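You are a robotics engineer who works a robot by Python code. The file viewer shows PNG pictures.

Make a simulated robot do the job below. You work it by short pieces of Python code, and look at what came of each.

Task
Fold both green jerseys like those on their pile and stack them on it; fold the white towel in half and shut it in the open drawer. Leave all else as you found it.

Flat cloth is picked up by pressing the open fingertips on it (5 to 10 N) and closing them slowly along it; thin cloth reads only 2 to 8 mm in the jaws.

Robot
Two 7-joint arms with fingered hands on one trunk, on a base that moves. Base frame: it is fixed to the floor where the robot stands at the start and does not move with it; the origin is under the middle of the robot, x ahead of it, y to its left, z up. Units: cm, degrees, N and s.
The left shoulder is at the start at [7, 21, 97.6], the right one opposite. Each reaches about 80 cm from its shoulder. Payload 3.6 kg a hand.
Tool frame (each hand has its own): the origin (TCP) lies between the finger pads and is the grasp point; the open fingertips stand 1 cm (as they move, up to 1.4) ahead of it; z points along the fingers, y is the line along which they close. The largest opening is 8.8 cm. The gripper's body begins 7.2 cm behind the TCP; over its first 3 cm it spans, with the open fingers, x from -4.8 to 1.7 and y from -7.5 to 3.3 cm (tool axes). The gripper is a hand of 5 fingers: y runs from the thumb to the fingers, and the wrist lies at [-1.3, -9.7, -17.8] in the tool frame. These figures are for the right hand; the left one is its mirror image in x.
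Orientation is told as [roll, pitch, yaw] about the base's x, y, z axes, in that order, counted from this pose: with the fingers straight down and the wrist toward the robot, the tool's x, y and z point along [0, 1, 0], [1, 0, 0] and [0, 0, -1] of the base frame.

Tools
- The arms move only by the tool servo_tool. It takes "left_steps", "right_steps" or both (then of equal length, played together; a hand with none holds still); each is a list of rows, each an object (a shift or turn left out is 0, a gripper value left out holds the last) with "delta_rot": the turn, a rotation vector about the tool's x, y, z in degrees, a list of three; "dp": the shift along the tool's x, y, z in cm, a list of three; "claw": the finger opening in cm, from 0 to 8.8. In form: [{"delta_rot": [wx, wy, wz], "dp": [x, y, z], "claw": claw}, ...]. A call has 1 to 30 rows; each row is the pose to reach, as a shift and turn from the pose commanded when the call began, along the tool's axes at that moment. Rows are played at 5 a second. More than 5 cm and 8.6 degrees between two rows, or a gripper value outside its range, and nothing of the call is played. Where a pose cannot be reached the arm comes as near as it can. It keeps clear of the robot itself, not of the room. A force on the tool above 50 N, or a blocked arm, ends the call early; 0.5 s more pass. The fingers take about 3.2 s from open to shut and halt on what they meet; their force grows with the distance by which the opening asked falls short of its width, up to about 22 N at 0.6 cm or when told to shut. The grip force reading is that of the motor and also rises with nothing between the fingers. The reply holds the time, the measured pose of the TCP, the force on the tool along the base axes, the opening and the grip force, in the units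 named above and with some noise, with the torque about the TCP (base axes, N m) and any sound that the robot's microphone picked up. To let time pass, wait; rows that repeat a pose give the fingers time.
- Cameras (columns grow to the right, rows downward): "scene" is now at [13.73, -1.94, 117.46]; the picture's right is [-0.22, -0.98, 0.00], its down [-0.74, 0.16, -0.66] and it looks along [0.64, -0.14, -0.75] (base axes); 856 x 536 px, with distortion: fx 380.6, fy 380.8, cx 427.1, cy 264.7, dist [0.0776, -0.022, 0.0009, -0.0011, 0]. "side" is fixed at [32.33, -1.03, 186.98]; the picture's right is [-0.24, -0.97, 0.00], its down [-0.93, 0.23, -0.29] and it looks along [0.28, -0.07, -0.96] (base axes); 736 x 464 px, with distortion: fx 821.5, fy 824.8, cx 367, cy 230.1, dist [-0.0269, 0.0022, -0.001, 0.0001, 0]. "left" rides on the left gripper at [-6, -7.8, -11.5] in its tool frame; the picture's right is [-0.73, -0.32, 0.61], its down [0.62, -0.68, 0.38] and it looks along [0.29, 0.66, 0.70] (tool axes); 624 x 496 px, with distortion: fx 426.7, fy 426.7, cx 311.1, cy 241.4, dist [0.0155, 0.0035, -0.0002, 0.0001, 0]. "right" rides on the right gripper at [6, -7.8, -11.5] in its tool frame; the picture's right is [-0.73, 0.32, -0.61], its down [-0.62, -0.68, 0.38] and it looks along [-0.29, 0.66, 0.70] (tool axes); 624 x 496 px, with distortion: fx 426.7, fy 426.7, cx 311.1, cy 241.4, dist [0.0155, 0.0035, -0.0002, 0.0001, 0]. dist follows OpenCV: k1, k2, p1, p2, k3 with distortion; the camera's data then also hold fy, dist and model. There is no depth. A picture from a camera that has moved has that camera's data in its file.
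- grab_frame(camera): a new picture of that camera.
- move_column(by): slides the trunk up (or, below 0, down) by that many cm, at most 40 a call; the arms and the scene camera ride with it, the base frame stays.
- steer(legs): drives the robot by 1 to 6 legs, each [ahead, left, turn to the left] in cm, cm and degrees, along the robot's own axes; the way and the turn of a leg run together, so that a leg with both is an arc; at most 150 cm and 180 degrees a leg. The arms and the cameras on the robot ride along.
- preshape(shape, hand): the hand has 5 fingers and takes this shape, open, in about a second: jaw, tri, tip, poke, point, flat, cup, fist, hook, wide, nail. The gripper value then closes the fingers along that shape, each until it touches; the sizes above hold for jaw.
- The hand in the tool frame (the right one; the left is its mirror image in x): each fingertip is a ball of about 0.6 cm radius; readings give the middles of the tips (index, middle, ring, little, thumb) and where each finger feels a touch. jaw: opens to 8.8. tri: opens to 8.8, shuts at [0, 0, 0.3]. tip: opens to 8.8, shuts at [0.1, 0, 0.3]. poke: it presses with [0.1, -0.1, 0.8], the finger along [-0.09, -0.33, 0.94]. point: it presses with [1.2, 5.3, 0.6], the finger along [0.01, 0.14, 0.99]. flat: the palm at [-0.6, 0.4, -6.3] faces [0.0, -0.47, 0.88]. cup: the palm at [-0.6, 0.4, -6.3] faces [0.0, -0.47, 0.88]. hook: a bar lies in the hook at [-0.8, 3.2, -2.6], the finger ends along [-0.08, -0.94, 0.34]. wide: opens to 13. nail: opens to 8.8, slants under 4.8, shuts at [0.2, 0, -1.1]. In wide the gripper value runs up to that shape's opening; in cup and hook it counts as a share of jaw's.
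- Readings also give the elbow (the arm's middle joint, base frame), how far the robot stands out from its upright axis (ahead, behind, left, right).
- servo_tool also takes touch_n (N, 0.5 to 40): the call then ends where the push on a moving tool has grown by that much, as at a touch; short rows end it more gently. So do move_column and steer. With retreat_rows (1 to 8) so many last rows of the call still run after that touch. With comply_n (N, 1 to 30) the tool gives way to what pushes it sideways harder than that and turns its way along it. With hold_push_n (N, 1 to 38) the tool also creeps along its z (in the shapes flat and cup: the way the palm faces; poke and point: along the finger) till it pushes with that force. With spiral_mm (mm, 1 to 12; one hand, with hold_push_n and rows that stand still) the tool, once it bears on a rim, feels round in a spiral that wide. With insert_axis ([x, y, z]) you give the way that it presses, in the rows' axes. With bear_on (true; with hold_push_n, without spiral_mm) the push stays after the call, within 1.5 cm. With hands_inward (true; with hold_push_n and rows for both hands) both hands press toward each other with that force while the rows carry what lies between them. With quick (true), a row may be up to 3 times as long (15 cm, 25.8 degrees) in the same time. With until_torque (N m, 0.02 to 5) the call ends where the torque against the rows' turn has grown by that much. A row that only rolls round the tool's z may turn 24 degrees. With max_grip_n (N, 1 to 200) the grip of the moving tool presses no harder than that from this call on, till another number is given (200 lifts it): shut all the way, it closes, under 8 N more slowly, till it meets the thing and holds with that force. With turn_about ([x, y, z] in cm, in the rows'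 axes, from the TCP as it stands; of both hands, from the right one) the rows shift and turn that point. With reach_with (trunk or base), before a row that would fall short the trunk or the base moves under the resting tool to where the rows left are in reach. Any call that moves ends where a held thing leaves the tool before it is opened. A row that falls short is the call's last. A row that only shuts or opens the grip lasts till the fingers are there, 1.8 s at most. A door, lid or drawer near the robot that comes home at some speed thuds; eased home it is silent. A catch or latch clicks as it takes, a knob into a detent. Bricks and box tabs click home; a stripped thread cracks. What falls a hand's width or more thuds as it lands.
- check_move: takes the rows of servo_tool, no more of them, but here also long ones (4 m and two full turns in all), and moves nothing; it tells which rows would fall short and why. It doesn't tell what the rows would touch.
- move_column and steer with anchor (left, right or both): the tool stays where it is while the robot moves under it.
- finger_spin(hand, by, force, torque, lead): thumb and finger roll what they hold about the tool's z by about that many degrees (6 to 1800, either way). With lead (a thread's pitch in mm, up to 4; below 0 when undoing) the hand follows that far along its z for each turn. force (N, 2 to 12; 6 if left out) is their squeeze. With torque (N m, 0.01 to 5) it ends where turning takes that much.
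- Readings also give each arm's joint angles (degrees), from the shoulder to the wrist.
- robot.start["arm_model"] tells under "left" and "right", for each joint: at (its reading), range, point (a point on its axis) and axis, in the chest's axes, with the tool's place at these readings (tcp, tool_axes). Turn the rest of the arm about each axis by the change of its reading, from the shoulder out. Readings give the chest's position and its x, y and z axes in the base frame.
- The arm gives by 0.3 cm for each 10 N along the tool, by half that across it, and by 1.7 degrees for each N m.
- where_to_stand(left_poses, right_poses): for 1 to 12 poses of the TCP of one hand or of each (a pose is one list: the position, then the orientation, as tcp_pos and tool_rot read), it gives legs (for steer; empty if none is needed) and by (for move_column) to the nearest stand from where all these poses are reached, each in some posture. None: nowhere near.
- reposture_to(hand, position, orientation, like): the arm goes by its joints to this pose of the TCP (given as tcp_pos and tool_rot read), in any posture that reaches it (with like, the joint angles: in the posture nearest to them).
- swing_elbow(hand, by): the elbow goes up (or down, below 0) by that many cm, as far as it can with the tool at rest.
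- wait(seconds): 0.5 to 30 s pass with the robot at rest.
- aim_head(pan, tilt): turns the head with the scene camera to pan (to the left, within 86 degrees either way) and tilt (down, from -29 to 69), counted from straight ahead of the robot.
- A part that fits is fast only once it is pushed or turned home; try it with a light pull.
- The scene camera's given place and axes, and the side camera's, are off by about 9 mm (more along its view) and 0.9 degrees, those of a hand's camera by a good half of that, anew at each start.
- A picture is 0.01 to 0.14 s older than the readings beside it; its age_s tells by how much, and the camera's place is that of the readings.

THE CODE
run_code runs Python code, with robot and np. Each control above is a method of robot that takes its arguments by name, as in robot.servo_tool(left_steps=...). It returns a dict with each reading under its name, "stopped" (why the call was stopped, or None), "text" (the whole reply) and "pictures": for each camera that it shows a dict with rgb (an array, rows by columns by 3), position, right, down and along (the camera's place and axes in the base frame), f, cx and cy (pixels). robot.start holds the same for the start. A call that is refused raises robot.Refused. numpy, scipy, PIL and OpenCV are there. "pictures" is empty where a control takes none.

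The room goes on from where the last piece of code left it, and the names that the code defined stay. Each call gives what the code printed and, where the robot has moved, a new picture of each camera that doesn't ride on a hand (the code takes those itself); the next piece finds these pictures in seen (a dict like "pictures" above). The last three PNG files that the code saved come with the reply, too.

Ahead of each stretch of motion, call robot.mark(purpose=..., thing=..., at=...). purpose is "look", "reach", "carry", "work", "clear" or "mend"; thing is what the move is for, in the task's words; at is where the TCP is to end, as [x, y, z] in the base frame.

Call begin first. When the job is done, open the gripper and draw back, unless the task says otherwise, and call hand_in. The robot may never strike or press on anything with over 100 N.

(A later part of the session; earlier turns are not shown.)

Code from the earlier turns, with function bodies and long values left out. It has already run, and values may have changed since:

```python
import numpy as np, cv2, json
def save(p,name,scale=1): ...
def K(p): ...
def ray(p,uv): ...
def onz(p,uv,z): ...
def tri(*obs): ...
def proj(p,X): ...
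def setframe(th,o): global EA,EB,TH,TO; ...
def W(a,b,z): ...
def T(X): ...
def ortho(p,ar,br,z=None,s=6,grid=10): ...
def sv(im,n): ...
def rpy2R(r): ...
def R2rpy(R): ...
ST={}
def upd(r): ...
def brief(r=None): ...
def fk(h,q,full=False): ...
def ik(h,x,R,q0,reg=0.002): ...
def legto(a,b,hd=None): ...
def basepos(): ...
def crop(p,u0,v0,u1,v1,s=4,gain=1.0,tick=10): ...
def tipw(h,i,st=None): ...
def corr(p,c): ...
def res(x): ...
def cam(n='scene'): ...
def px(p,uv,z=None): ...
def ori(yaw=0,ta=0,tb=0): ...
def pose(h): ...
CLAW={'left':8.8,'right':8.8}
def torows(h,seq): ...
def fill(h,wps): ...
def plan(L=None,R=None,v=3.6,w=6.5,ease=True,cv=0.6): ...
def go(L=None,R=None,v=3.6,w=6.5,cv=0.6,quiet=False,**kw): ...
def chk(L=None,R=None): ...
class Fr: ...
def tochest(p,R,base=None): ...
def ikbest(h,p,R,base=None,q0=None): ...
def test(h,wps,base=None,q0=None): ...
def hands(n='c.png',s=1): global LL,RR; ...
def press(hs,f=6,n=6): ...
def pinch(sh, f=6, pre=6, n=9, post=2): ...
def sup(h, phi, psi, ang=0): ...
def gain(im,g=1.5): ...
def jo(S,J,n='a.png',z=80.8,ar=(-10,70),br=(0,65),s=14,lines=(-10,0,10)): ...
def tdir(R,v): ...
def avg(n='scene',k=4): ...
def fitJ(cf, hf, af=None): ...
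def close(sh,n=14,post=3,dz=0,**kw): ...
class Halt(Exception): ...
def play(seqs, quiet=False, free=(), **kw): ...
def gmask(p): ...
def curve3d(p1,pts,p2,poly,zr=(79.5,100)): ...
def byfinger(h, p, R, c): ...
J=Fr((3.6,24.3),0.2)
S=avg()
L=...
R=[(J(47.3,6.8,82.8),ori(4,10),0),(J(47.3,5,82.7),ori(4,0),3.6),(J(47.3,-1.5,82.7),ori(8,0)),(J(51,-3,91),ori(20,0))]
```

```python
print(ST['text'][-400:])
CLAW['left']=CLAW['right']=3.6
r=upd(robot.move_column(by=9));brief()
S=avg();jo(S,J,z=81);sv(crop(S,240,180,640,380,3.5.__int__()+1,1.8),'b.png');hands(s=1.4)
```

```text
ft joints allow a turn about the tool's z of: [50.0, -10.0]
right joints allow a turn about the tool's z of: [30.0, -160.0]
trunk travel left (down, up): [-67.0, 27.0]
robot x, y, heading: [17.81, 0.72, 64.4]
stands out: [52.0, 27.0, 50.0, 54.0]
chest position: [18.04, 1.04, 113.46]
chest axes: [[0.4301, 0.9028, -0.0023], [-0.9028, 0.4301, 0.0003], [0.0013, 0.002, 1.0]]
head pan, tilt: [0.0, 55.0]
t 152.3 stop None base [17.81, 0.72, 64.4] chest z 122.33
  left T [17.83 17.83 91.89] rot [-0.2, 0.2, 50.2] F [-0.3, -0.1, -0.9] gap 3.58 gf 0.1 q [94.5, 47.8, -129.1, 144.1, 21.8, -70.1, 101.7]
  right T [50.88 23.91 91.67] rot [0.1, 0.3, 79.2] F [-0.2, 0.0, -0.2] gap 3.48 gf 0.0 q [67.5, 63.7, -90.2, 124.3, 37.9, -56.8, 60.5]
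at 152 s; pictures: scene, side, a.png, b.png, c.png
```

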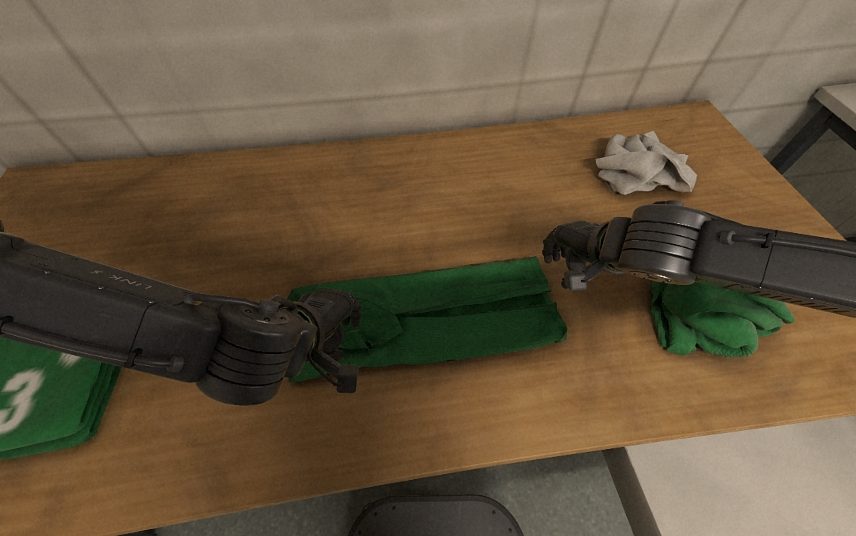

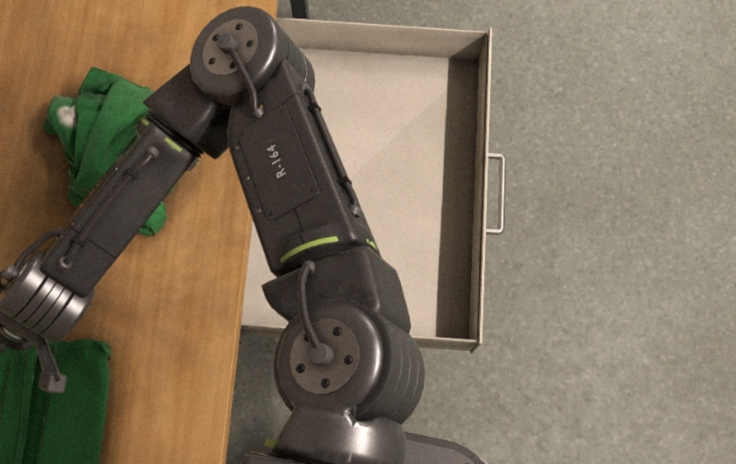

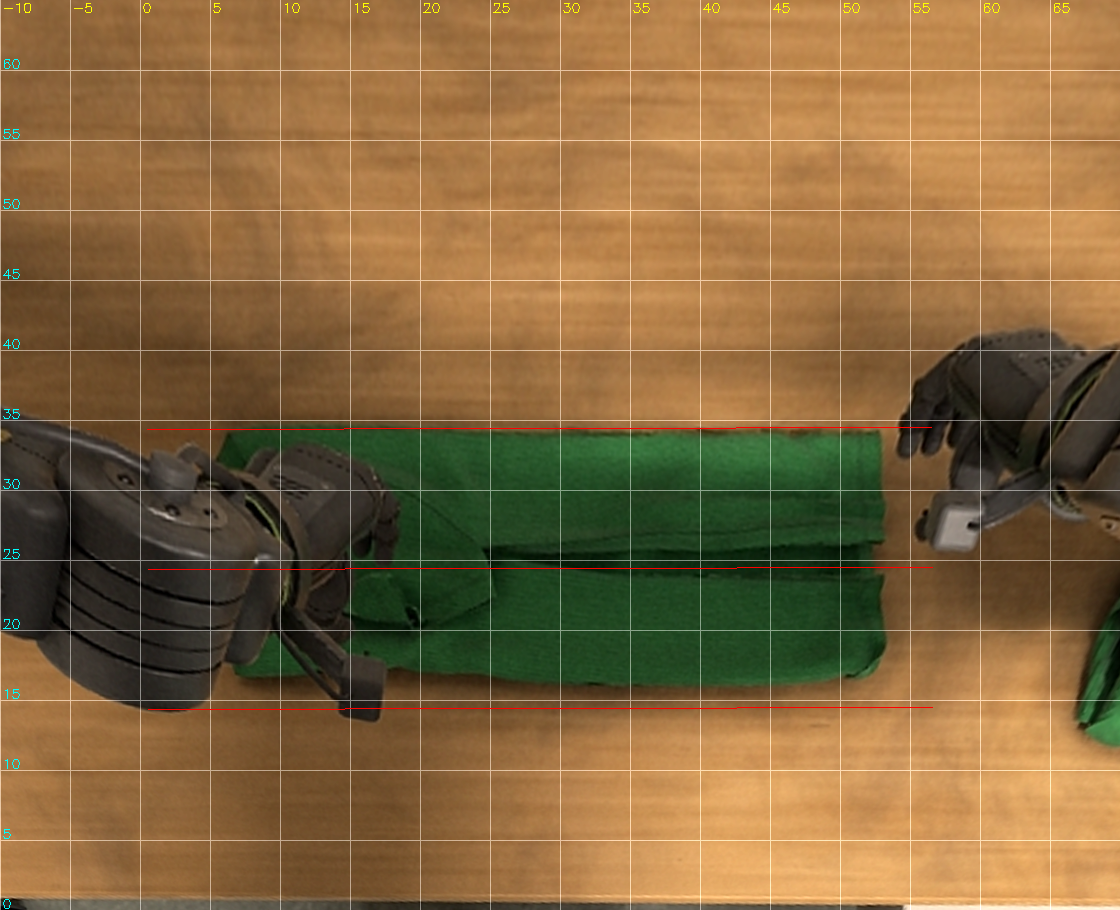

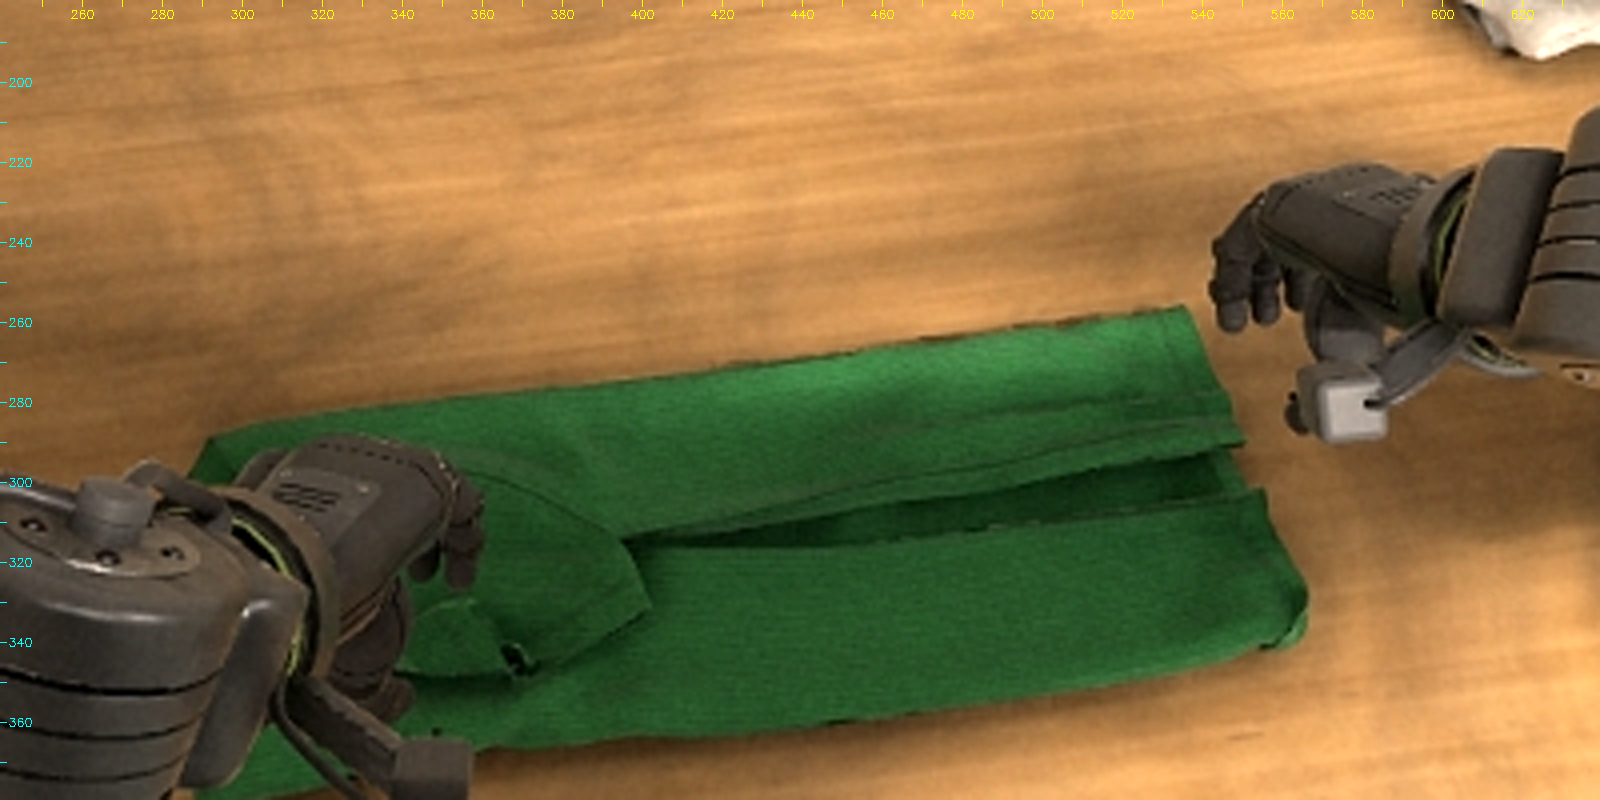

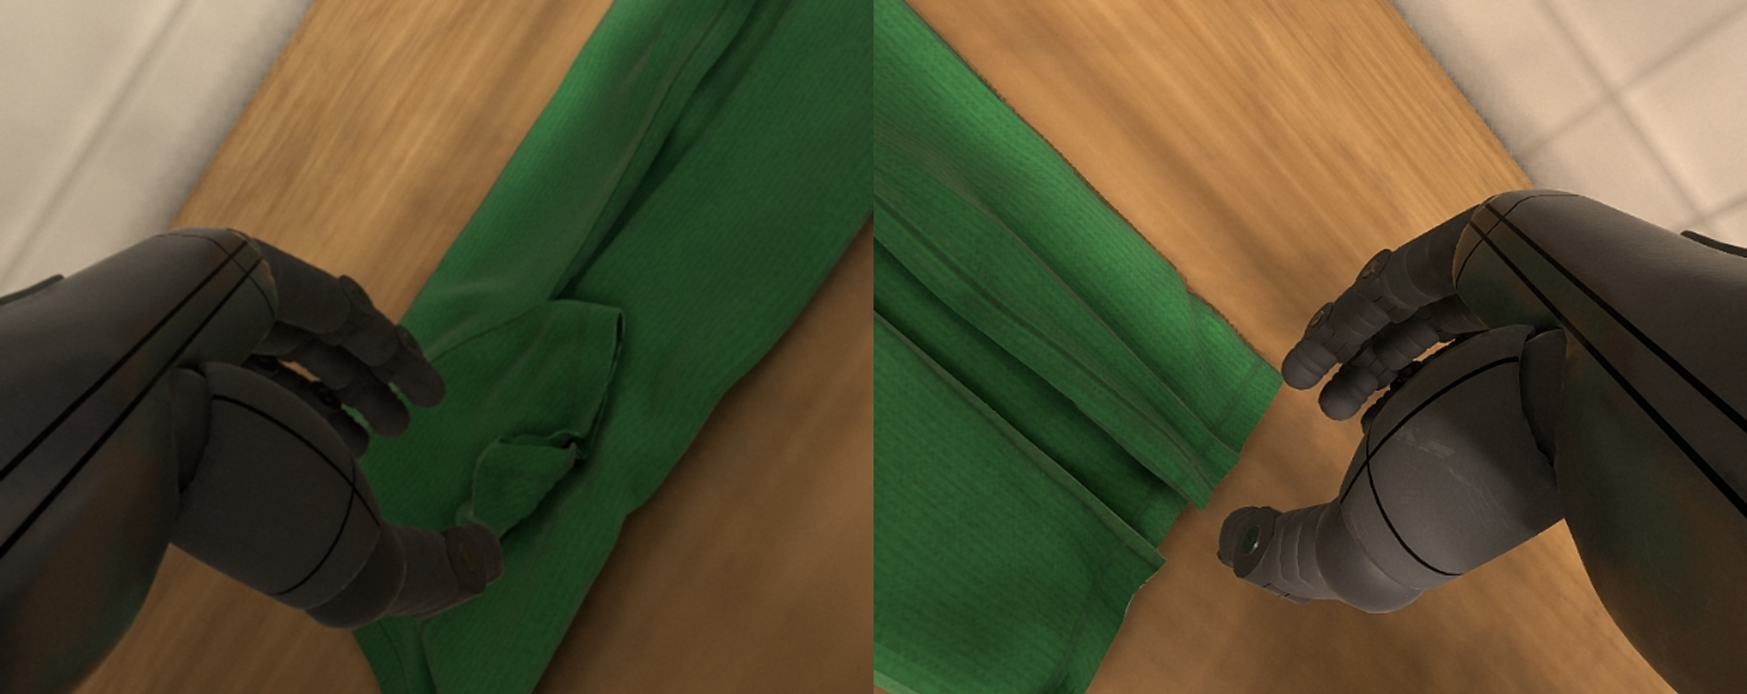

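```python
yl,yr=-78,78
L1=[((30,29.5,92),ori(-50),4.5),((45,29.3,89),ori(yl),5.5),((49.6,29.3,84),ori(yl),5.5)]
R1=[((52,21,91),ori(40),4.5),((51,20,88),ori(yr),5.5),((49.8,19.8,84),ori(yr),5.5)]
arc=[(46.9,81.5),(44,89),(37,95),(29,97),(21,94.5),(15,89),(12.6,84),(5,83.5)]
for base in((24.9,-19.7,-8,122.3),(24.9,-19.7,-8,117)):
    test('left',[((a,29.3,z),ori(yl)) for a,z in arc],base)
    test('right',[((a,19.8,z),ori(yr)) for a,z in arc],base)
chk(L1+[((a,29.3,z),ori(yl)) for a,z in arc],R1+[((a,19.8,z),ori(yr)) for a,z in arc])
```

```text
left [46.9 29.3 81.5] [ 61.  -1. -89.  57.  73. -40. -14.] err 0.0 0.0 margin 22
left [44.  29.3 89. ] [ 68.   9. -87.  75.  71. -47.  -4.] err 0.0 0.0 margin 32
left [37.  29.3 95. ] [ 76.  23. -89.  93.  77. -49.  -1.] err 0.0 0.0 margin 32
left [29.  29.3 97. ] [ 79.  38. -89. 103.  83. -49.  -6.] err 0.0 0.0 margin 32
left [21.  29.3 94.5] [ 73.  50. -87. 107.  87. -48. -18.] err 0.0 0.0 margin 33
left [15.  29.3 89. ] [ 62.  57. -83. 104.  90. -45. -32.] err 0.0 0.0 margin 36
left [12.6 29.3 84. ] [ 53.  57. -79.  98.  92. -42. -41.] err 0.0 0.0 margin 39
left [ 5.  29.3 83.5] [ 45.  64. -70.  94. 102. -45. -58.] err 0.0 0.0 margin 36
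right [46.9 19.8 81.5] [ 53.  55. -84. 100.  96. -44. -56.] err 0.0 0.0 margin 37
right [44.  19.8 89. ] [ 61.  56. -84. 110.  93. -49. -42.] err 0.0 0.0 margin 32
right [37.  19.8 95. ] [ 73.  49. -88. 117.  88. -50. -23.] err 0.0 0.0 margin 27
right [29.  19.8 97. ] [ 78.  36. -91. 116.  82. -50.  -7.] err 0.0 0.0 margin 28
right [21.  19.8 94.5] [ 76.  21. -93. 109.  73. -49.   3.] err 0.0 0.0 margin 32
right [15.  19.8 89. ] [ 67.  10. -94.  97.  64. -49.   4.] err 0.0 0.0 margin 32
right [12.6 19.8 84. ] [ 58.   5. -92.  87.  59. -48.  -2.] err 0.0 0.0 margin 28
right [ 5.  19.8 83.5] [ 55. -10. -90.  72.  58. -48.  -3.] err 0.0 0.0 margin 13
left [46.9 29.3 81.5] [ 67.   2. -90.  66.  73. -44.  -6.] err 0.0 0.0 margin 25
left [44.  29.3 89. ] [ 76.  10. -89.  80.  76. -49.   0.] err 0.0 0.0 margin 32
left [37.  29.3 95. ] [ 85.  24. -91.  95.  84. -50.   1.] err 0.0 0.0 margin 31
left [29.  29.3 97. ] [ 88.  38. -92. 105.  91. -51.  -5.] err 0.0 0.0 margin 30
left [21.  29.3 94.5] [ 83.  52. -90. 109.  94. -50. -16.] err 0.0 0.0 margin 31
left [15.  29.3 89. ] [ 72.  59. -86. 108.  94. -48. -28.] err 0.0 0.0 margin 33
left [12.6 29.3 84. ] [ 62.  60. -82. 104.  94. -45. -36.] err 0.0 0.0 margin 36
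left [ 5.  29.3 83.5] [ 55.  69. -76. 100. 104. -48. -53.] err 0.0 0.0 margin 33
right [46.9 19.8 81.5] [ 60.  59. -86. 107.  98. -47. -51.] err 0.0 0.0 margin 34
right [44.  19.8 89. ] [ 71.  59. -87. 115.  98. -51. -38.] err 0.0 0.0 margin 29
right [37.  19.8 95. ] [ 83.  50. -90. 119.  96. -52. -21.] err 0.0 0.0 margin 25
right [29.  19.8 97. ] [ 88.  36. -93. 118.  91. -51.  -5.] err 0.0 0.0 margin 26
right [21.  19.8 94.5] [ 86.  21. -94. 111.  81. -49.   5.] err 0.0 0.0 margin 32
right [15.  19.8 89. ] [ 77.  10. -95. 101.  71. -49.   8.] err 0.0 0.0 margin 32
right [12.6 19.8 84. ] [ 68.   5. -94.  94.  64. -49.   5.] err 0.0 0.0 margin 28
right [ 5.  19.8 83.5] [ 64.  -9. -92.  79.  62. -50.   3.] err 0.0 0.0 margin 14
every row is in reach
left fingertips at the last pose, as now bent (base frame): [[15.9, 52.7, 83.3], [16.0, 54.1, 83.3], [16.3, 55.5, 83.6], [16.5, 56.8, 84.6], [11.2, 53.7, 83.4]]
right fingertips at the last pose, as now bent (base frame): [[8.4, 45.3, 83.2], [9.1, 46.5, 83.2], [9.8, 47.8, 83.5], [10.3, 49.0, 84.5], [12.9, 43.4, 83.2]]
at 152 s; pictures: scene, side
```

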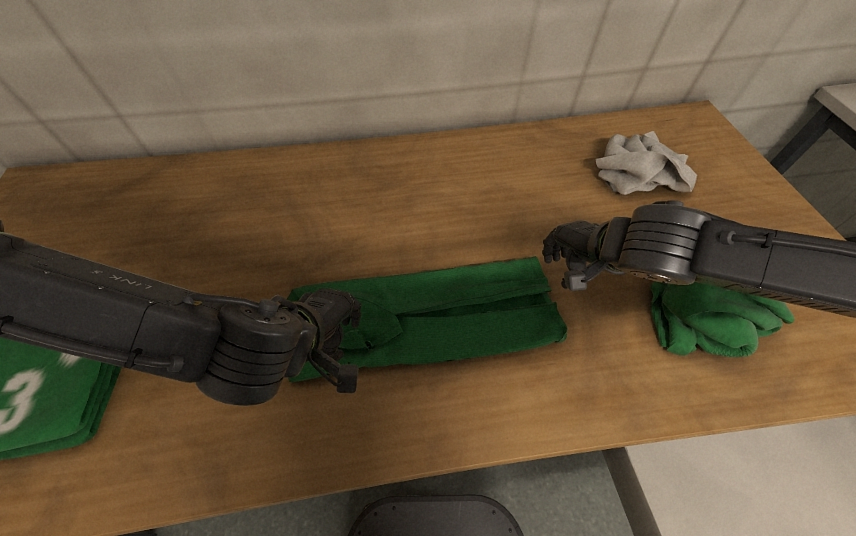

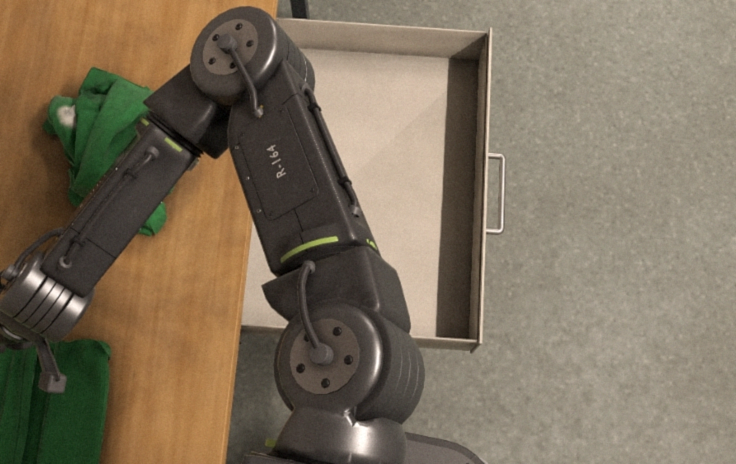

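```python
def go(L=None,R=None,v=3.6,w=6.5,cv=0.6,quiet=False,check=True,**kw):
    seqs=plan(L,R,v,w,cv=cv)
    if check:
        N=len(next(iter(seqs.values())));idx=np.unique(np.linspace(0,N-1,min(N,30)).round().astype(int))
        t=robot.check_move(**{h+'_steps':torows(h,[(s[i][0],s[i][1],None) for i in idx]) for h,s in seqs.items()})['text']
        if 'fall short' in t: raise Halt('not moved; rows=%d: '%N+t[:700])
    return play(seqs,quiet,**kw)
yl,yr=-86,86
robot.mark(purpose="reach",thing="hem of the first green jersey",at=W(48.7,24.5,81.4).tolist())
L1=[((30,29.5,92),ori(-55),4.5),((45,29.3,89),ori(yl),5.5),((48.7,29.3,83),ori(yl),5.5)]
R1=[((52,21,91),ori(45),4.5),((50.5,20,88),ori(yr),5.5),((48.7,19.8,83),ori(yr),5.5)]
go(L1,R1,v=3,free=('left','right'));hands(s=1.4)
```

```text
t 157.2 stop None base [17.81, 0.72, 64.4] chest z 122.35
  left T [48.66 29.32 83.09] rot [-0.1, 0.2, -13.5] F [0.1, -0.3, -0.3] gap 5.33 gf 0.0 q [72.3, -5.0, -106.5, 53.5, 101.2, -33.1, -27.4]
  right T [48.76 19.86 83.07] rot [-0.1, -0.1, 158.2] F [-0.2, -0.1, 0.0] gap 5.4 gf 0.1 q [65.6, 56.7, -97.5, 99.4, 108.7, -44.1, -68.6]
  rows 18 err {'left': 0.1, 'right': 0.11}
at 157 s; pictures: scene, side, c.png
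```

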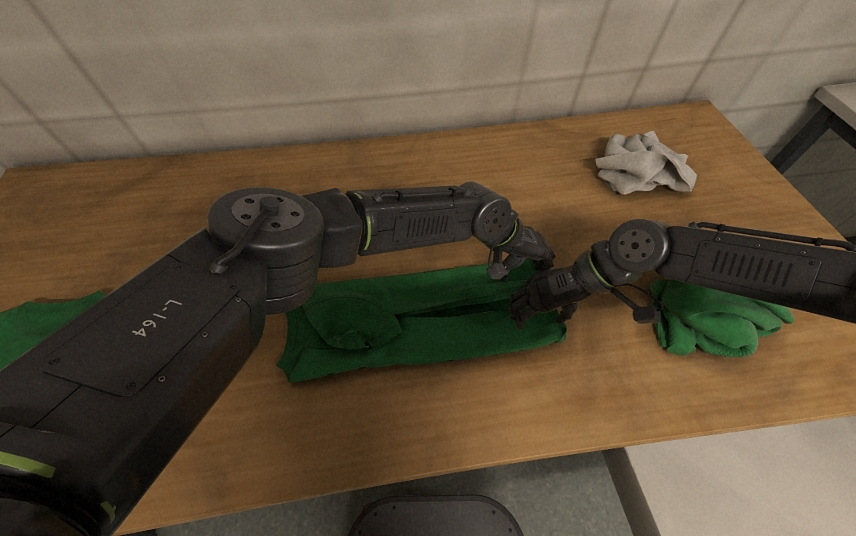

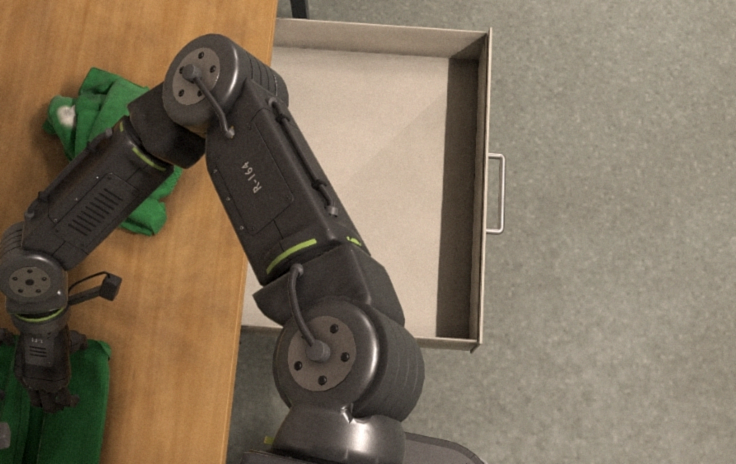

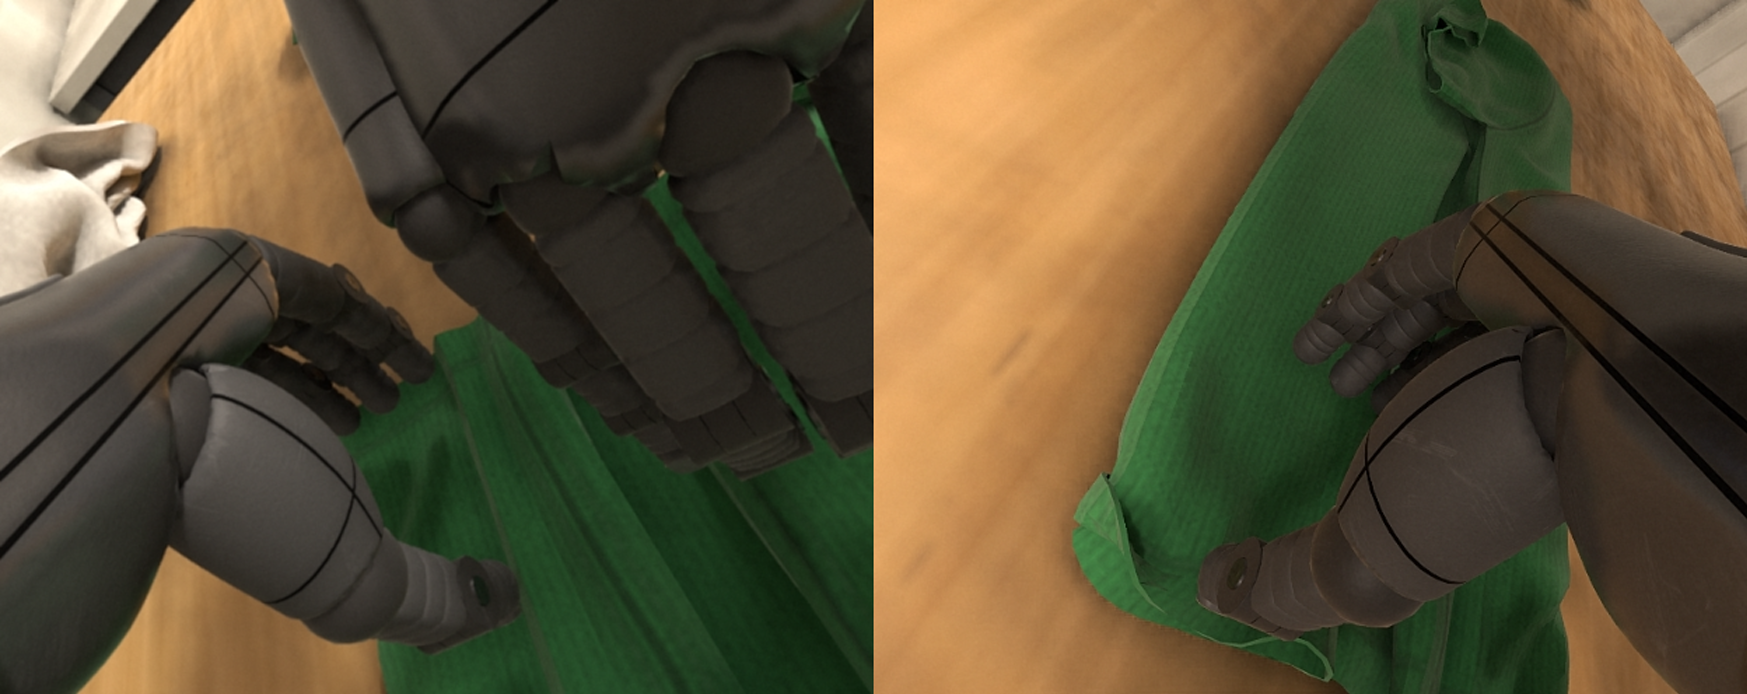

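```python
r=pinch({'left':-1,'right':1},f=7,pre=8,n=17,post=3)
hands('b.png',s=1.2)
assert min(r['left_gripper_force'],r['right_gripper_force'])>10
robot.mark(purpose="work",thing="fold the first green jersey in half",at=W(12.6,24.5,84).tolist())
arc=[(45,85.5),(41.5,91),(35.5,95.3),(29,96.8)]
go([((a,29.2,z),ori(yl,0,-i*4)) for i,(a,z) in enumerate(arc)],[((a,19.7,z),ori(yr,0,-i*4)) for i,(a,z) in enumerate(arc)],v=2)
S=avg();sv(crop(S,240,180,640,400,3,1.8),'a.png');hands(s=1.2)
```

```text
t 163.4 stop None base [17.81, 0.72, 64.4] chest z 122.35
  left T [45.96 29.18 81.45] rot [0.0, -0.1, -13.4] F [1.4, 1.2, 7.1] gap 0.65 gf 21.5 q [70.7, -0.2, -106.7, 58.2, 98.6, -31.1, -26.9]
  right T [45.95 20.   81.27] rot [-0.2, -0.1, 158.3] F [0.3, -1.0, 6.8] gap 0.91 gf 21.6 q [63.6, 52.2, -97.9, 98.0, 105.4, -41.4, -65.3]
t 168.2 stop None base [17.81, 0.72, 64.4] chest z 122.46
  left T [28.99 29.2  96.39] rot [-1.1, -11.7, -13.3] F [-0.5, -0.4, 0.0] gap 0.55 gf 21.6 q [82.9, 42.0, -99.8, 102.5, 106.1, -31.9, -31.4]
  right T [28.91 19.74 96.5 ] rot [-0.8, 12.2, 158.5] F [-0.1, 0.4, 0.4] gap 0.41 gf 22.1 q [86.6, 27.5, -98.1, 112.5, 86.6, -57.5, -9.8]
  rows 15 err {'left': 0.41, 'right': 0.31}
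at 168 s; pictures: scene, side, b.png, a.png, c.png
```

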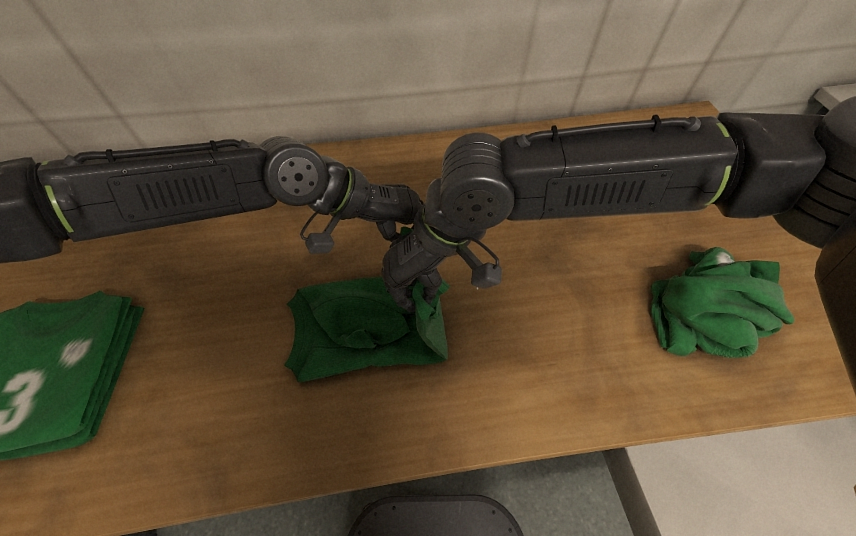

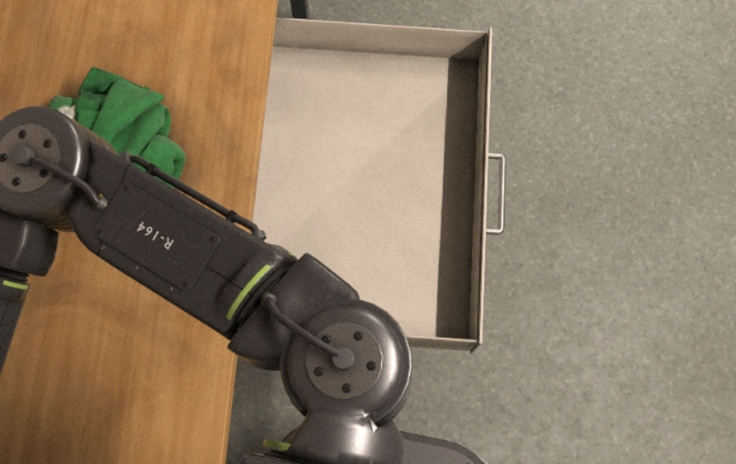

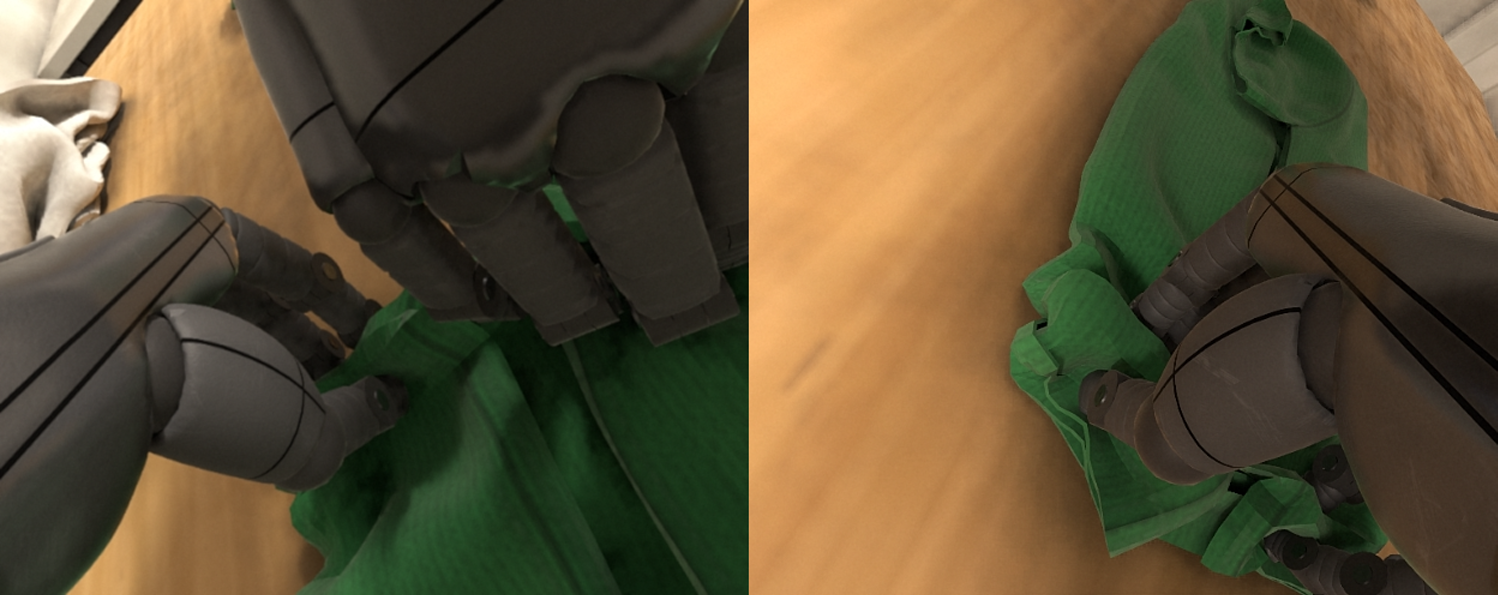

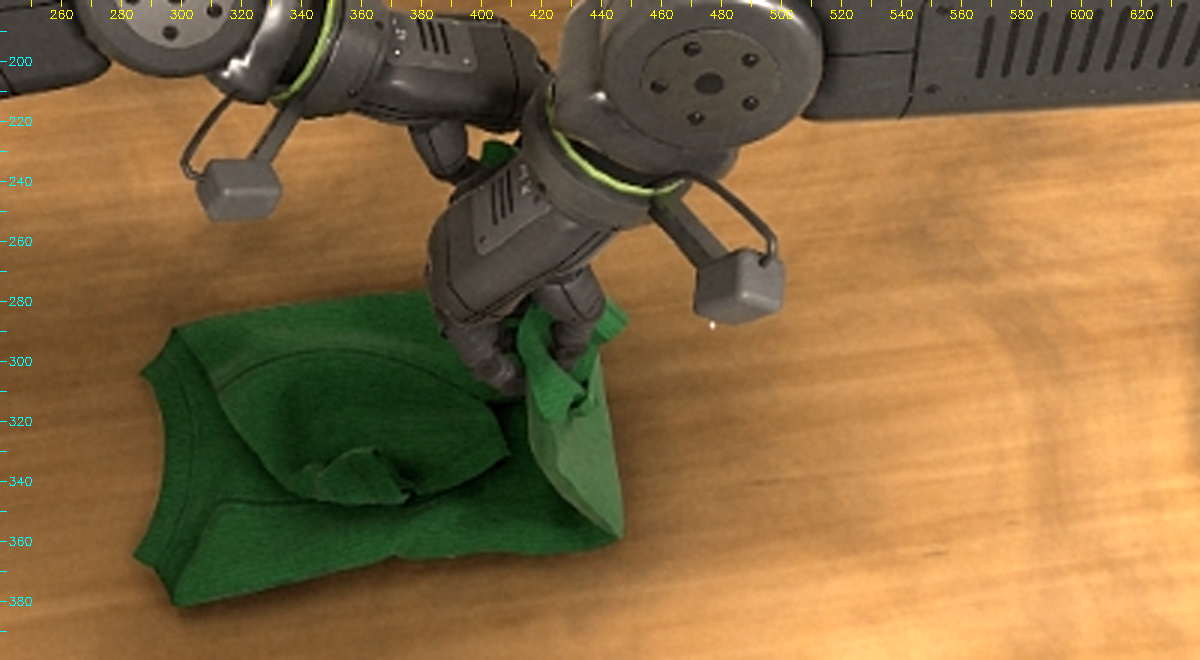

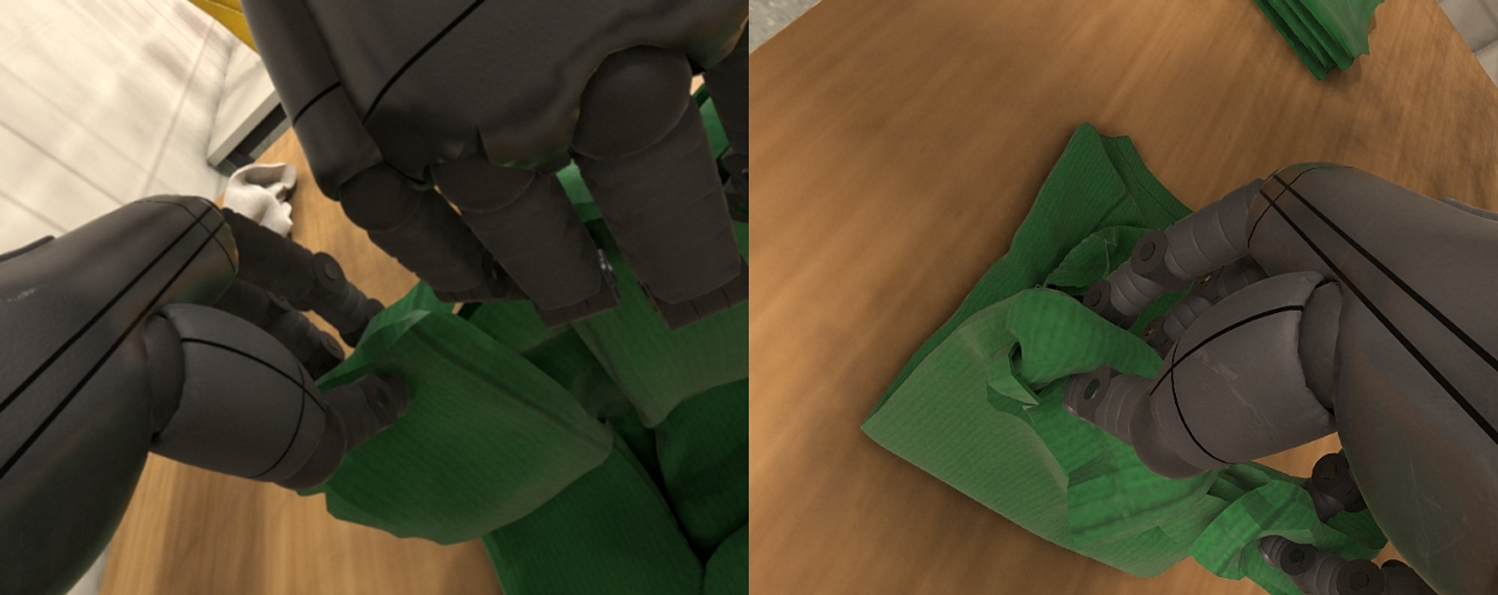

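```python
c1=px(S,(286,304),80.5);c2=px(S,(284,364),80.5);print(c1,c2,px(S,(447,358),81.5),px(S,(298,381),81.5),px(S,(298,289),81.5))
ca=(c1[0]+c2[0])/2;db=(c1[1]+c2[1])/2-24.5;ae=ca+8.6;print(ae,db)
arc=[(22.5,94.5,-15),(17,90,-18),(ae,84.6,-18)]
go([((a,29.2+db,z),ori(yl,0,t)) for a,z,t in arc],[((a,19.7+db,z),ori(yr,0,t)) for a,z,t in arc],v=1.8)
S=avg();sv(crop(S,240,180,640,400,3,1.8),'a.png');hands(s=1.2)
```

```text
[ 5.17 31.49 80.5 ] [ 5.6  20.16 80.5 ] [32.06 16.5  81.5 ] [ 8.29 16.58 81.5 ] [ 7.46 33.71 81.5 ]
13.983258943555633 1.3275420728287912
t 171.7 stop None base [17.81, 0.72, 64.4] chest z 122.34
  left T [13.98 30.58 84.62] rot [-1.0, -18.1, -13.4] F [-0.5, -0.5, 0.6] gap 0.55 gf 21.8 q [53.8, 56.1, -82.6, 87.4, 133.1, -40.2, -84.8]
  right T [13.95 21.07 84.62] rot [-1.1, 18.0, 158.3] F [-0.2, -0.1, 0.7] gap 0.34 gf 22.1 q [67.4, -4.8, -97.0, 78.0, 70.5, -61.8, -9.0]
  rows 14 err {'left': 0.06, 'right': 0.06}
at 172 s; pictures: scene, side, a.png, c.png
```

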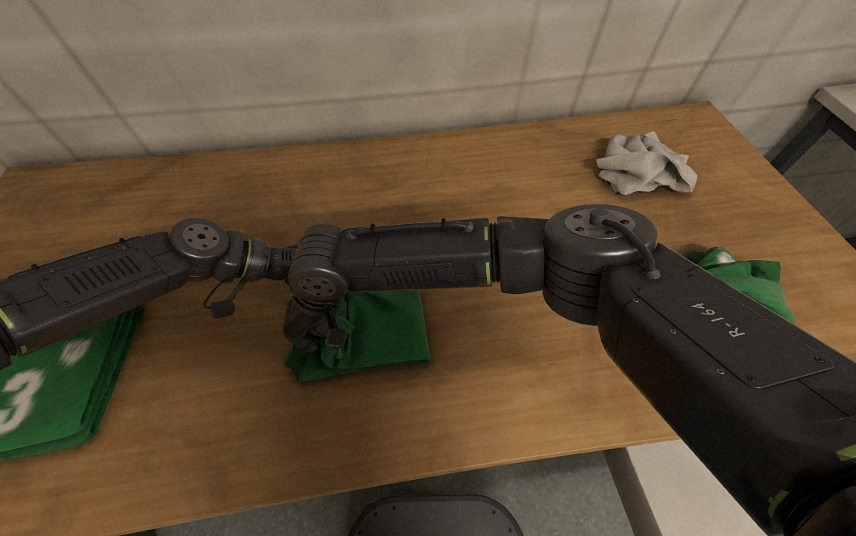

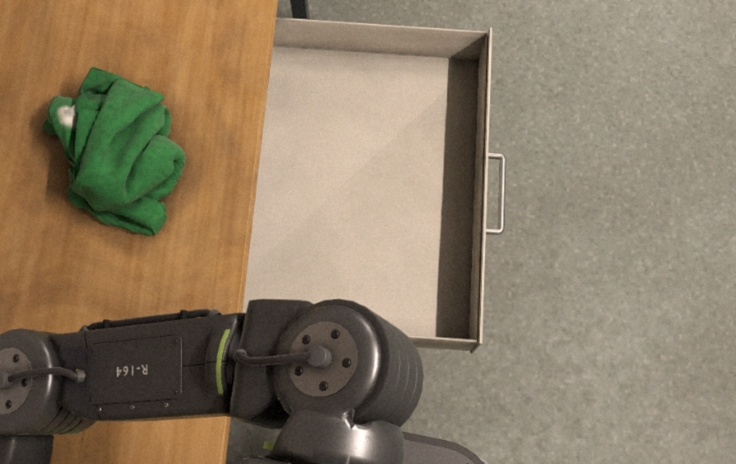

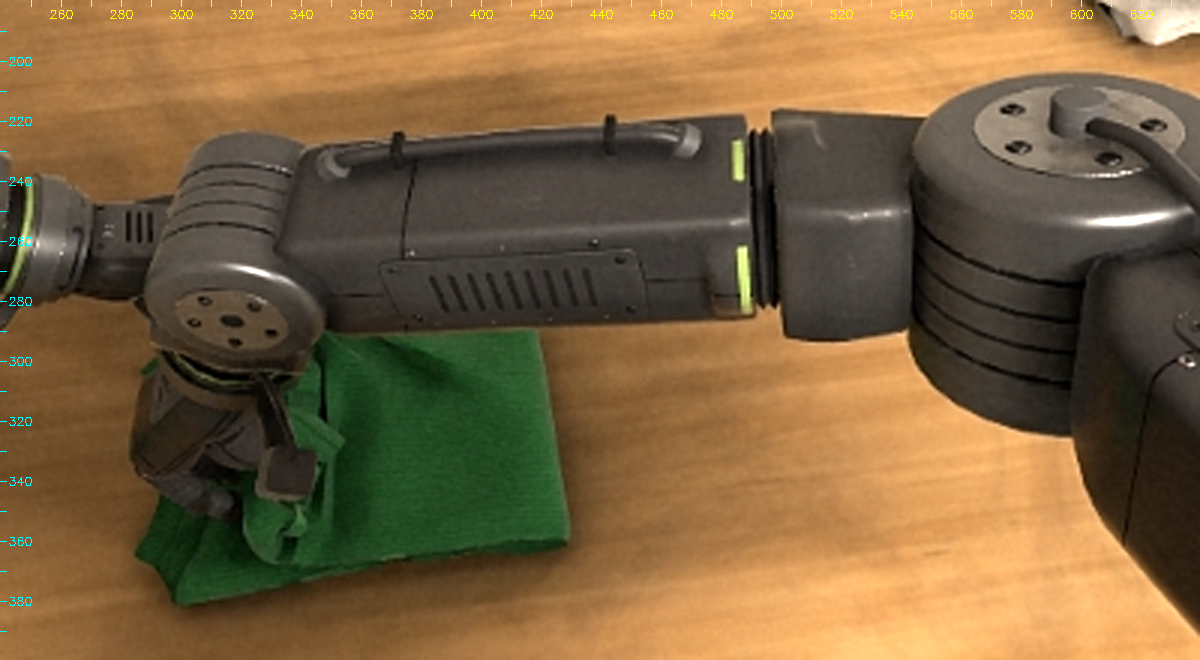

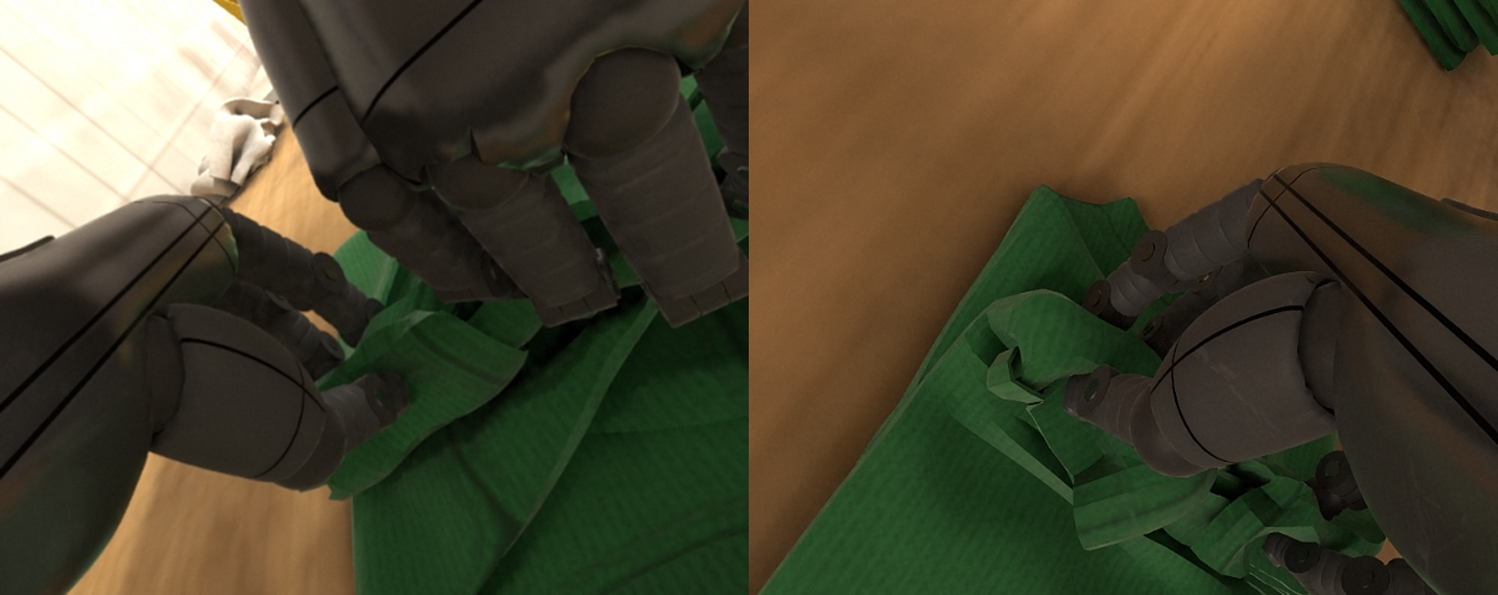

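```python
robot.mark(purpose="clear",thing="hem of the first green jersey",at=W(2,25.8,91).tolist())
bl,br=30.5,21.0
L=[((14.2,bl,84.1),ori(yl,0,-6),0),((12.4,bl,83.8),ori(yl),3.6),((7,bl,83.3),),((2,bl,83),),((-4,bl+1,92),ori(-80))]
R=[((14.2,br,84.1),ori(yr,0,-6),0),((12.4,br,83.8),ori(yr),3.6),((7,br,83.3),),((2.5,br,83),),((6,br-3,92),ori(75))]
go(L[:2],R[:2],v=1.2,w=4,quiet=True,free=('left','right'));hands('b.png')
go(L[2:],R[2:],v=1.5,free=('left','right'))
S=avg();sv(crop(S,240,180,640,400,3,1.8),'a.png');hands(s=1.2)
```

```text
t 179.2 stop None base [17.81, 0.72, 64.4] chest z 122.43
  left T [-3.91 31.52 92.08] rot [0.0, 0.1, -7.6] F [0.1, 0.1, -0.6] gap 3.55 gf 0.1 q [69.6, 75.1, -87.3, 90.5, 121.0, -56.2, -72.3]
  right T [ 6.05 17.98 92.03] rot [0.1, -0.3, 147.5] F [-0.2, -0.3, -0.3] gap 3.36 gf 0.2 q [62.2, -5.1, -87.0, 91.0, 54.5, -58.8, 12.9]
  rows 17 err {'left': 0.12, 'right': 0.06}
at 179 s; pictures: scene, side, b.png, a.png, c.png
```

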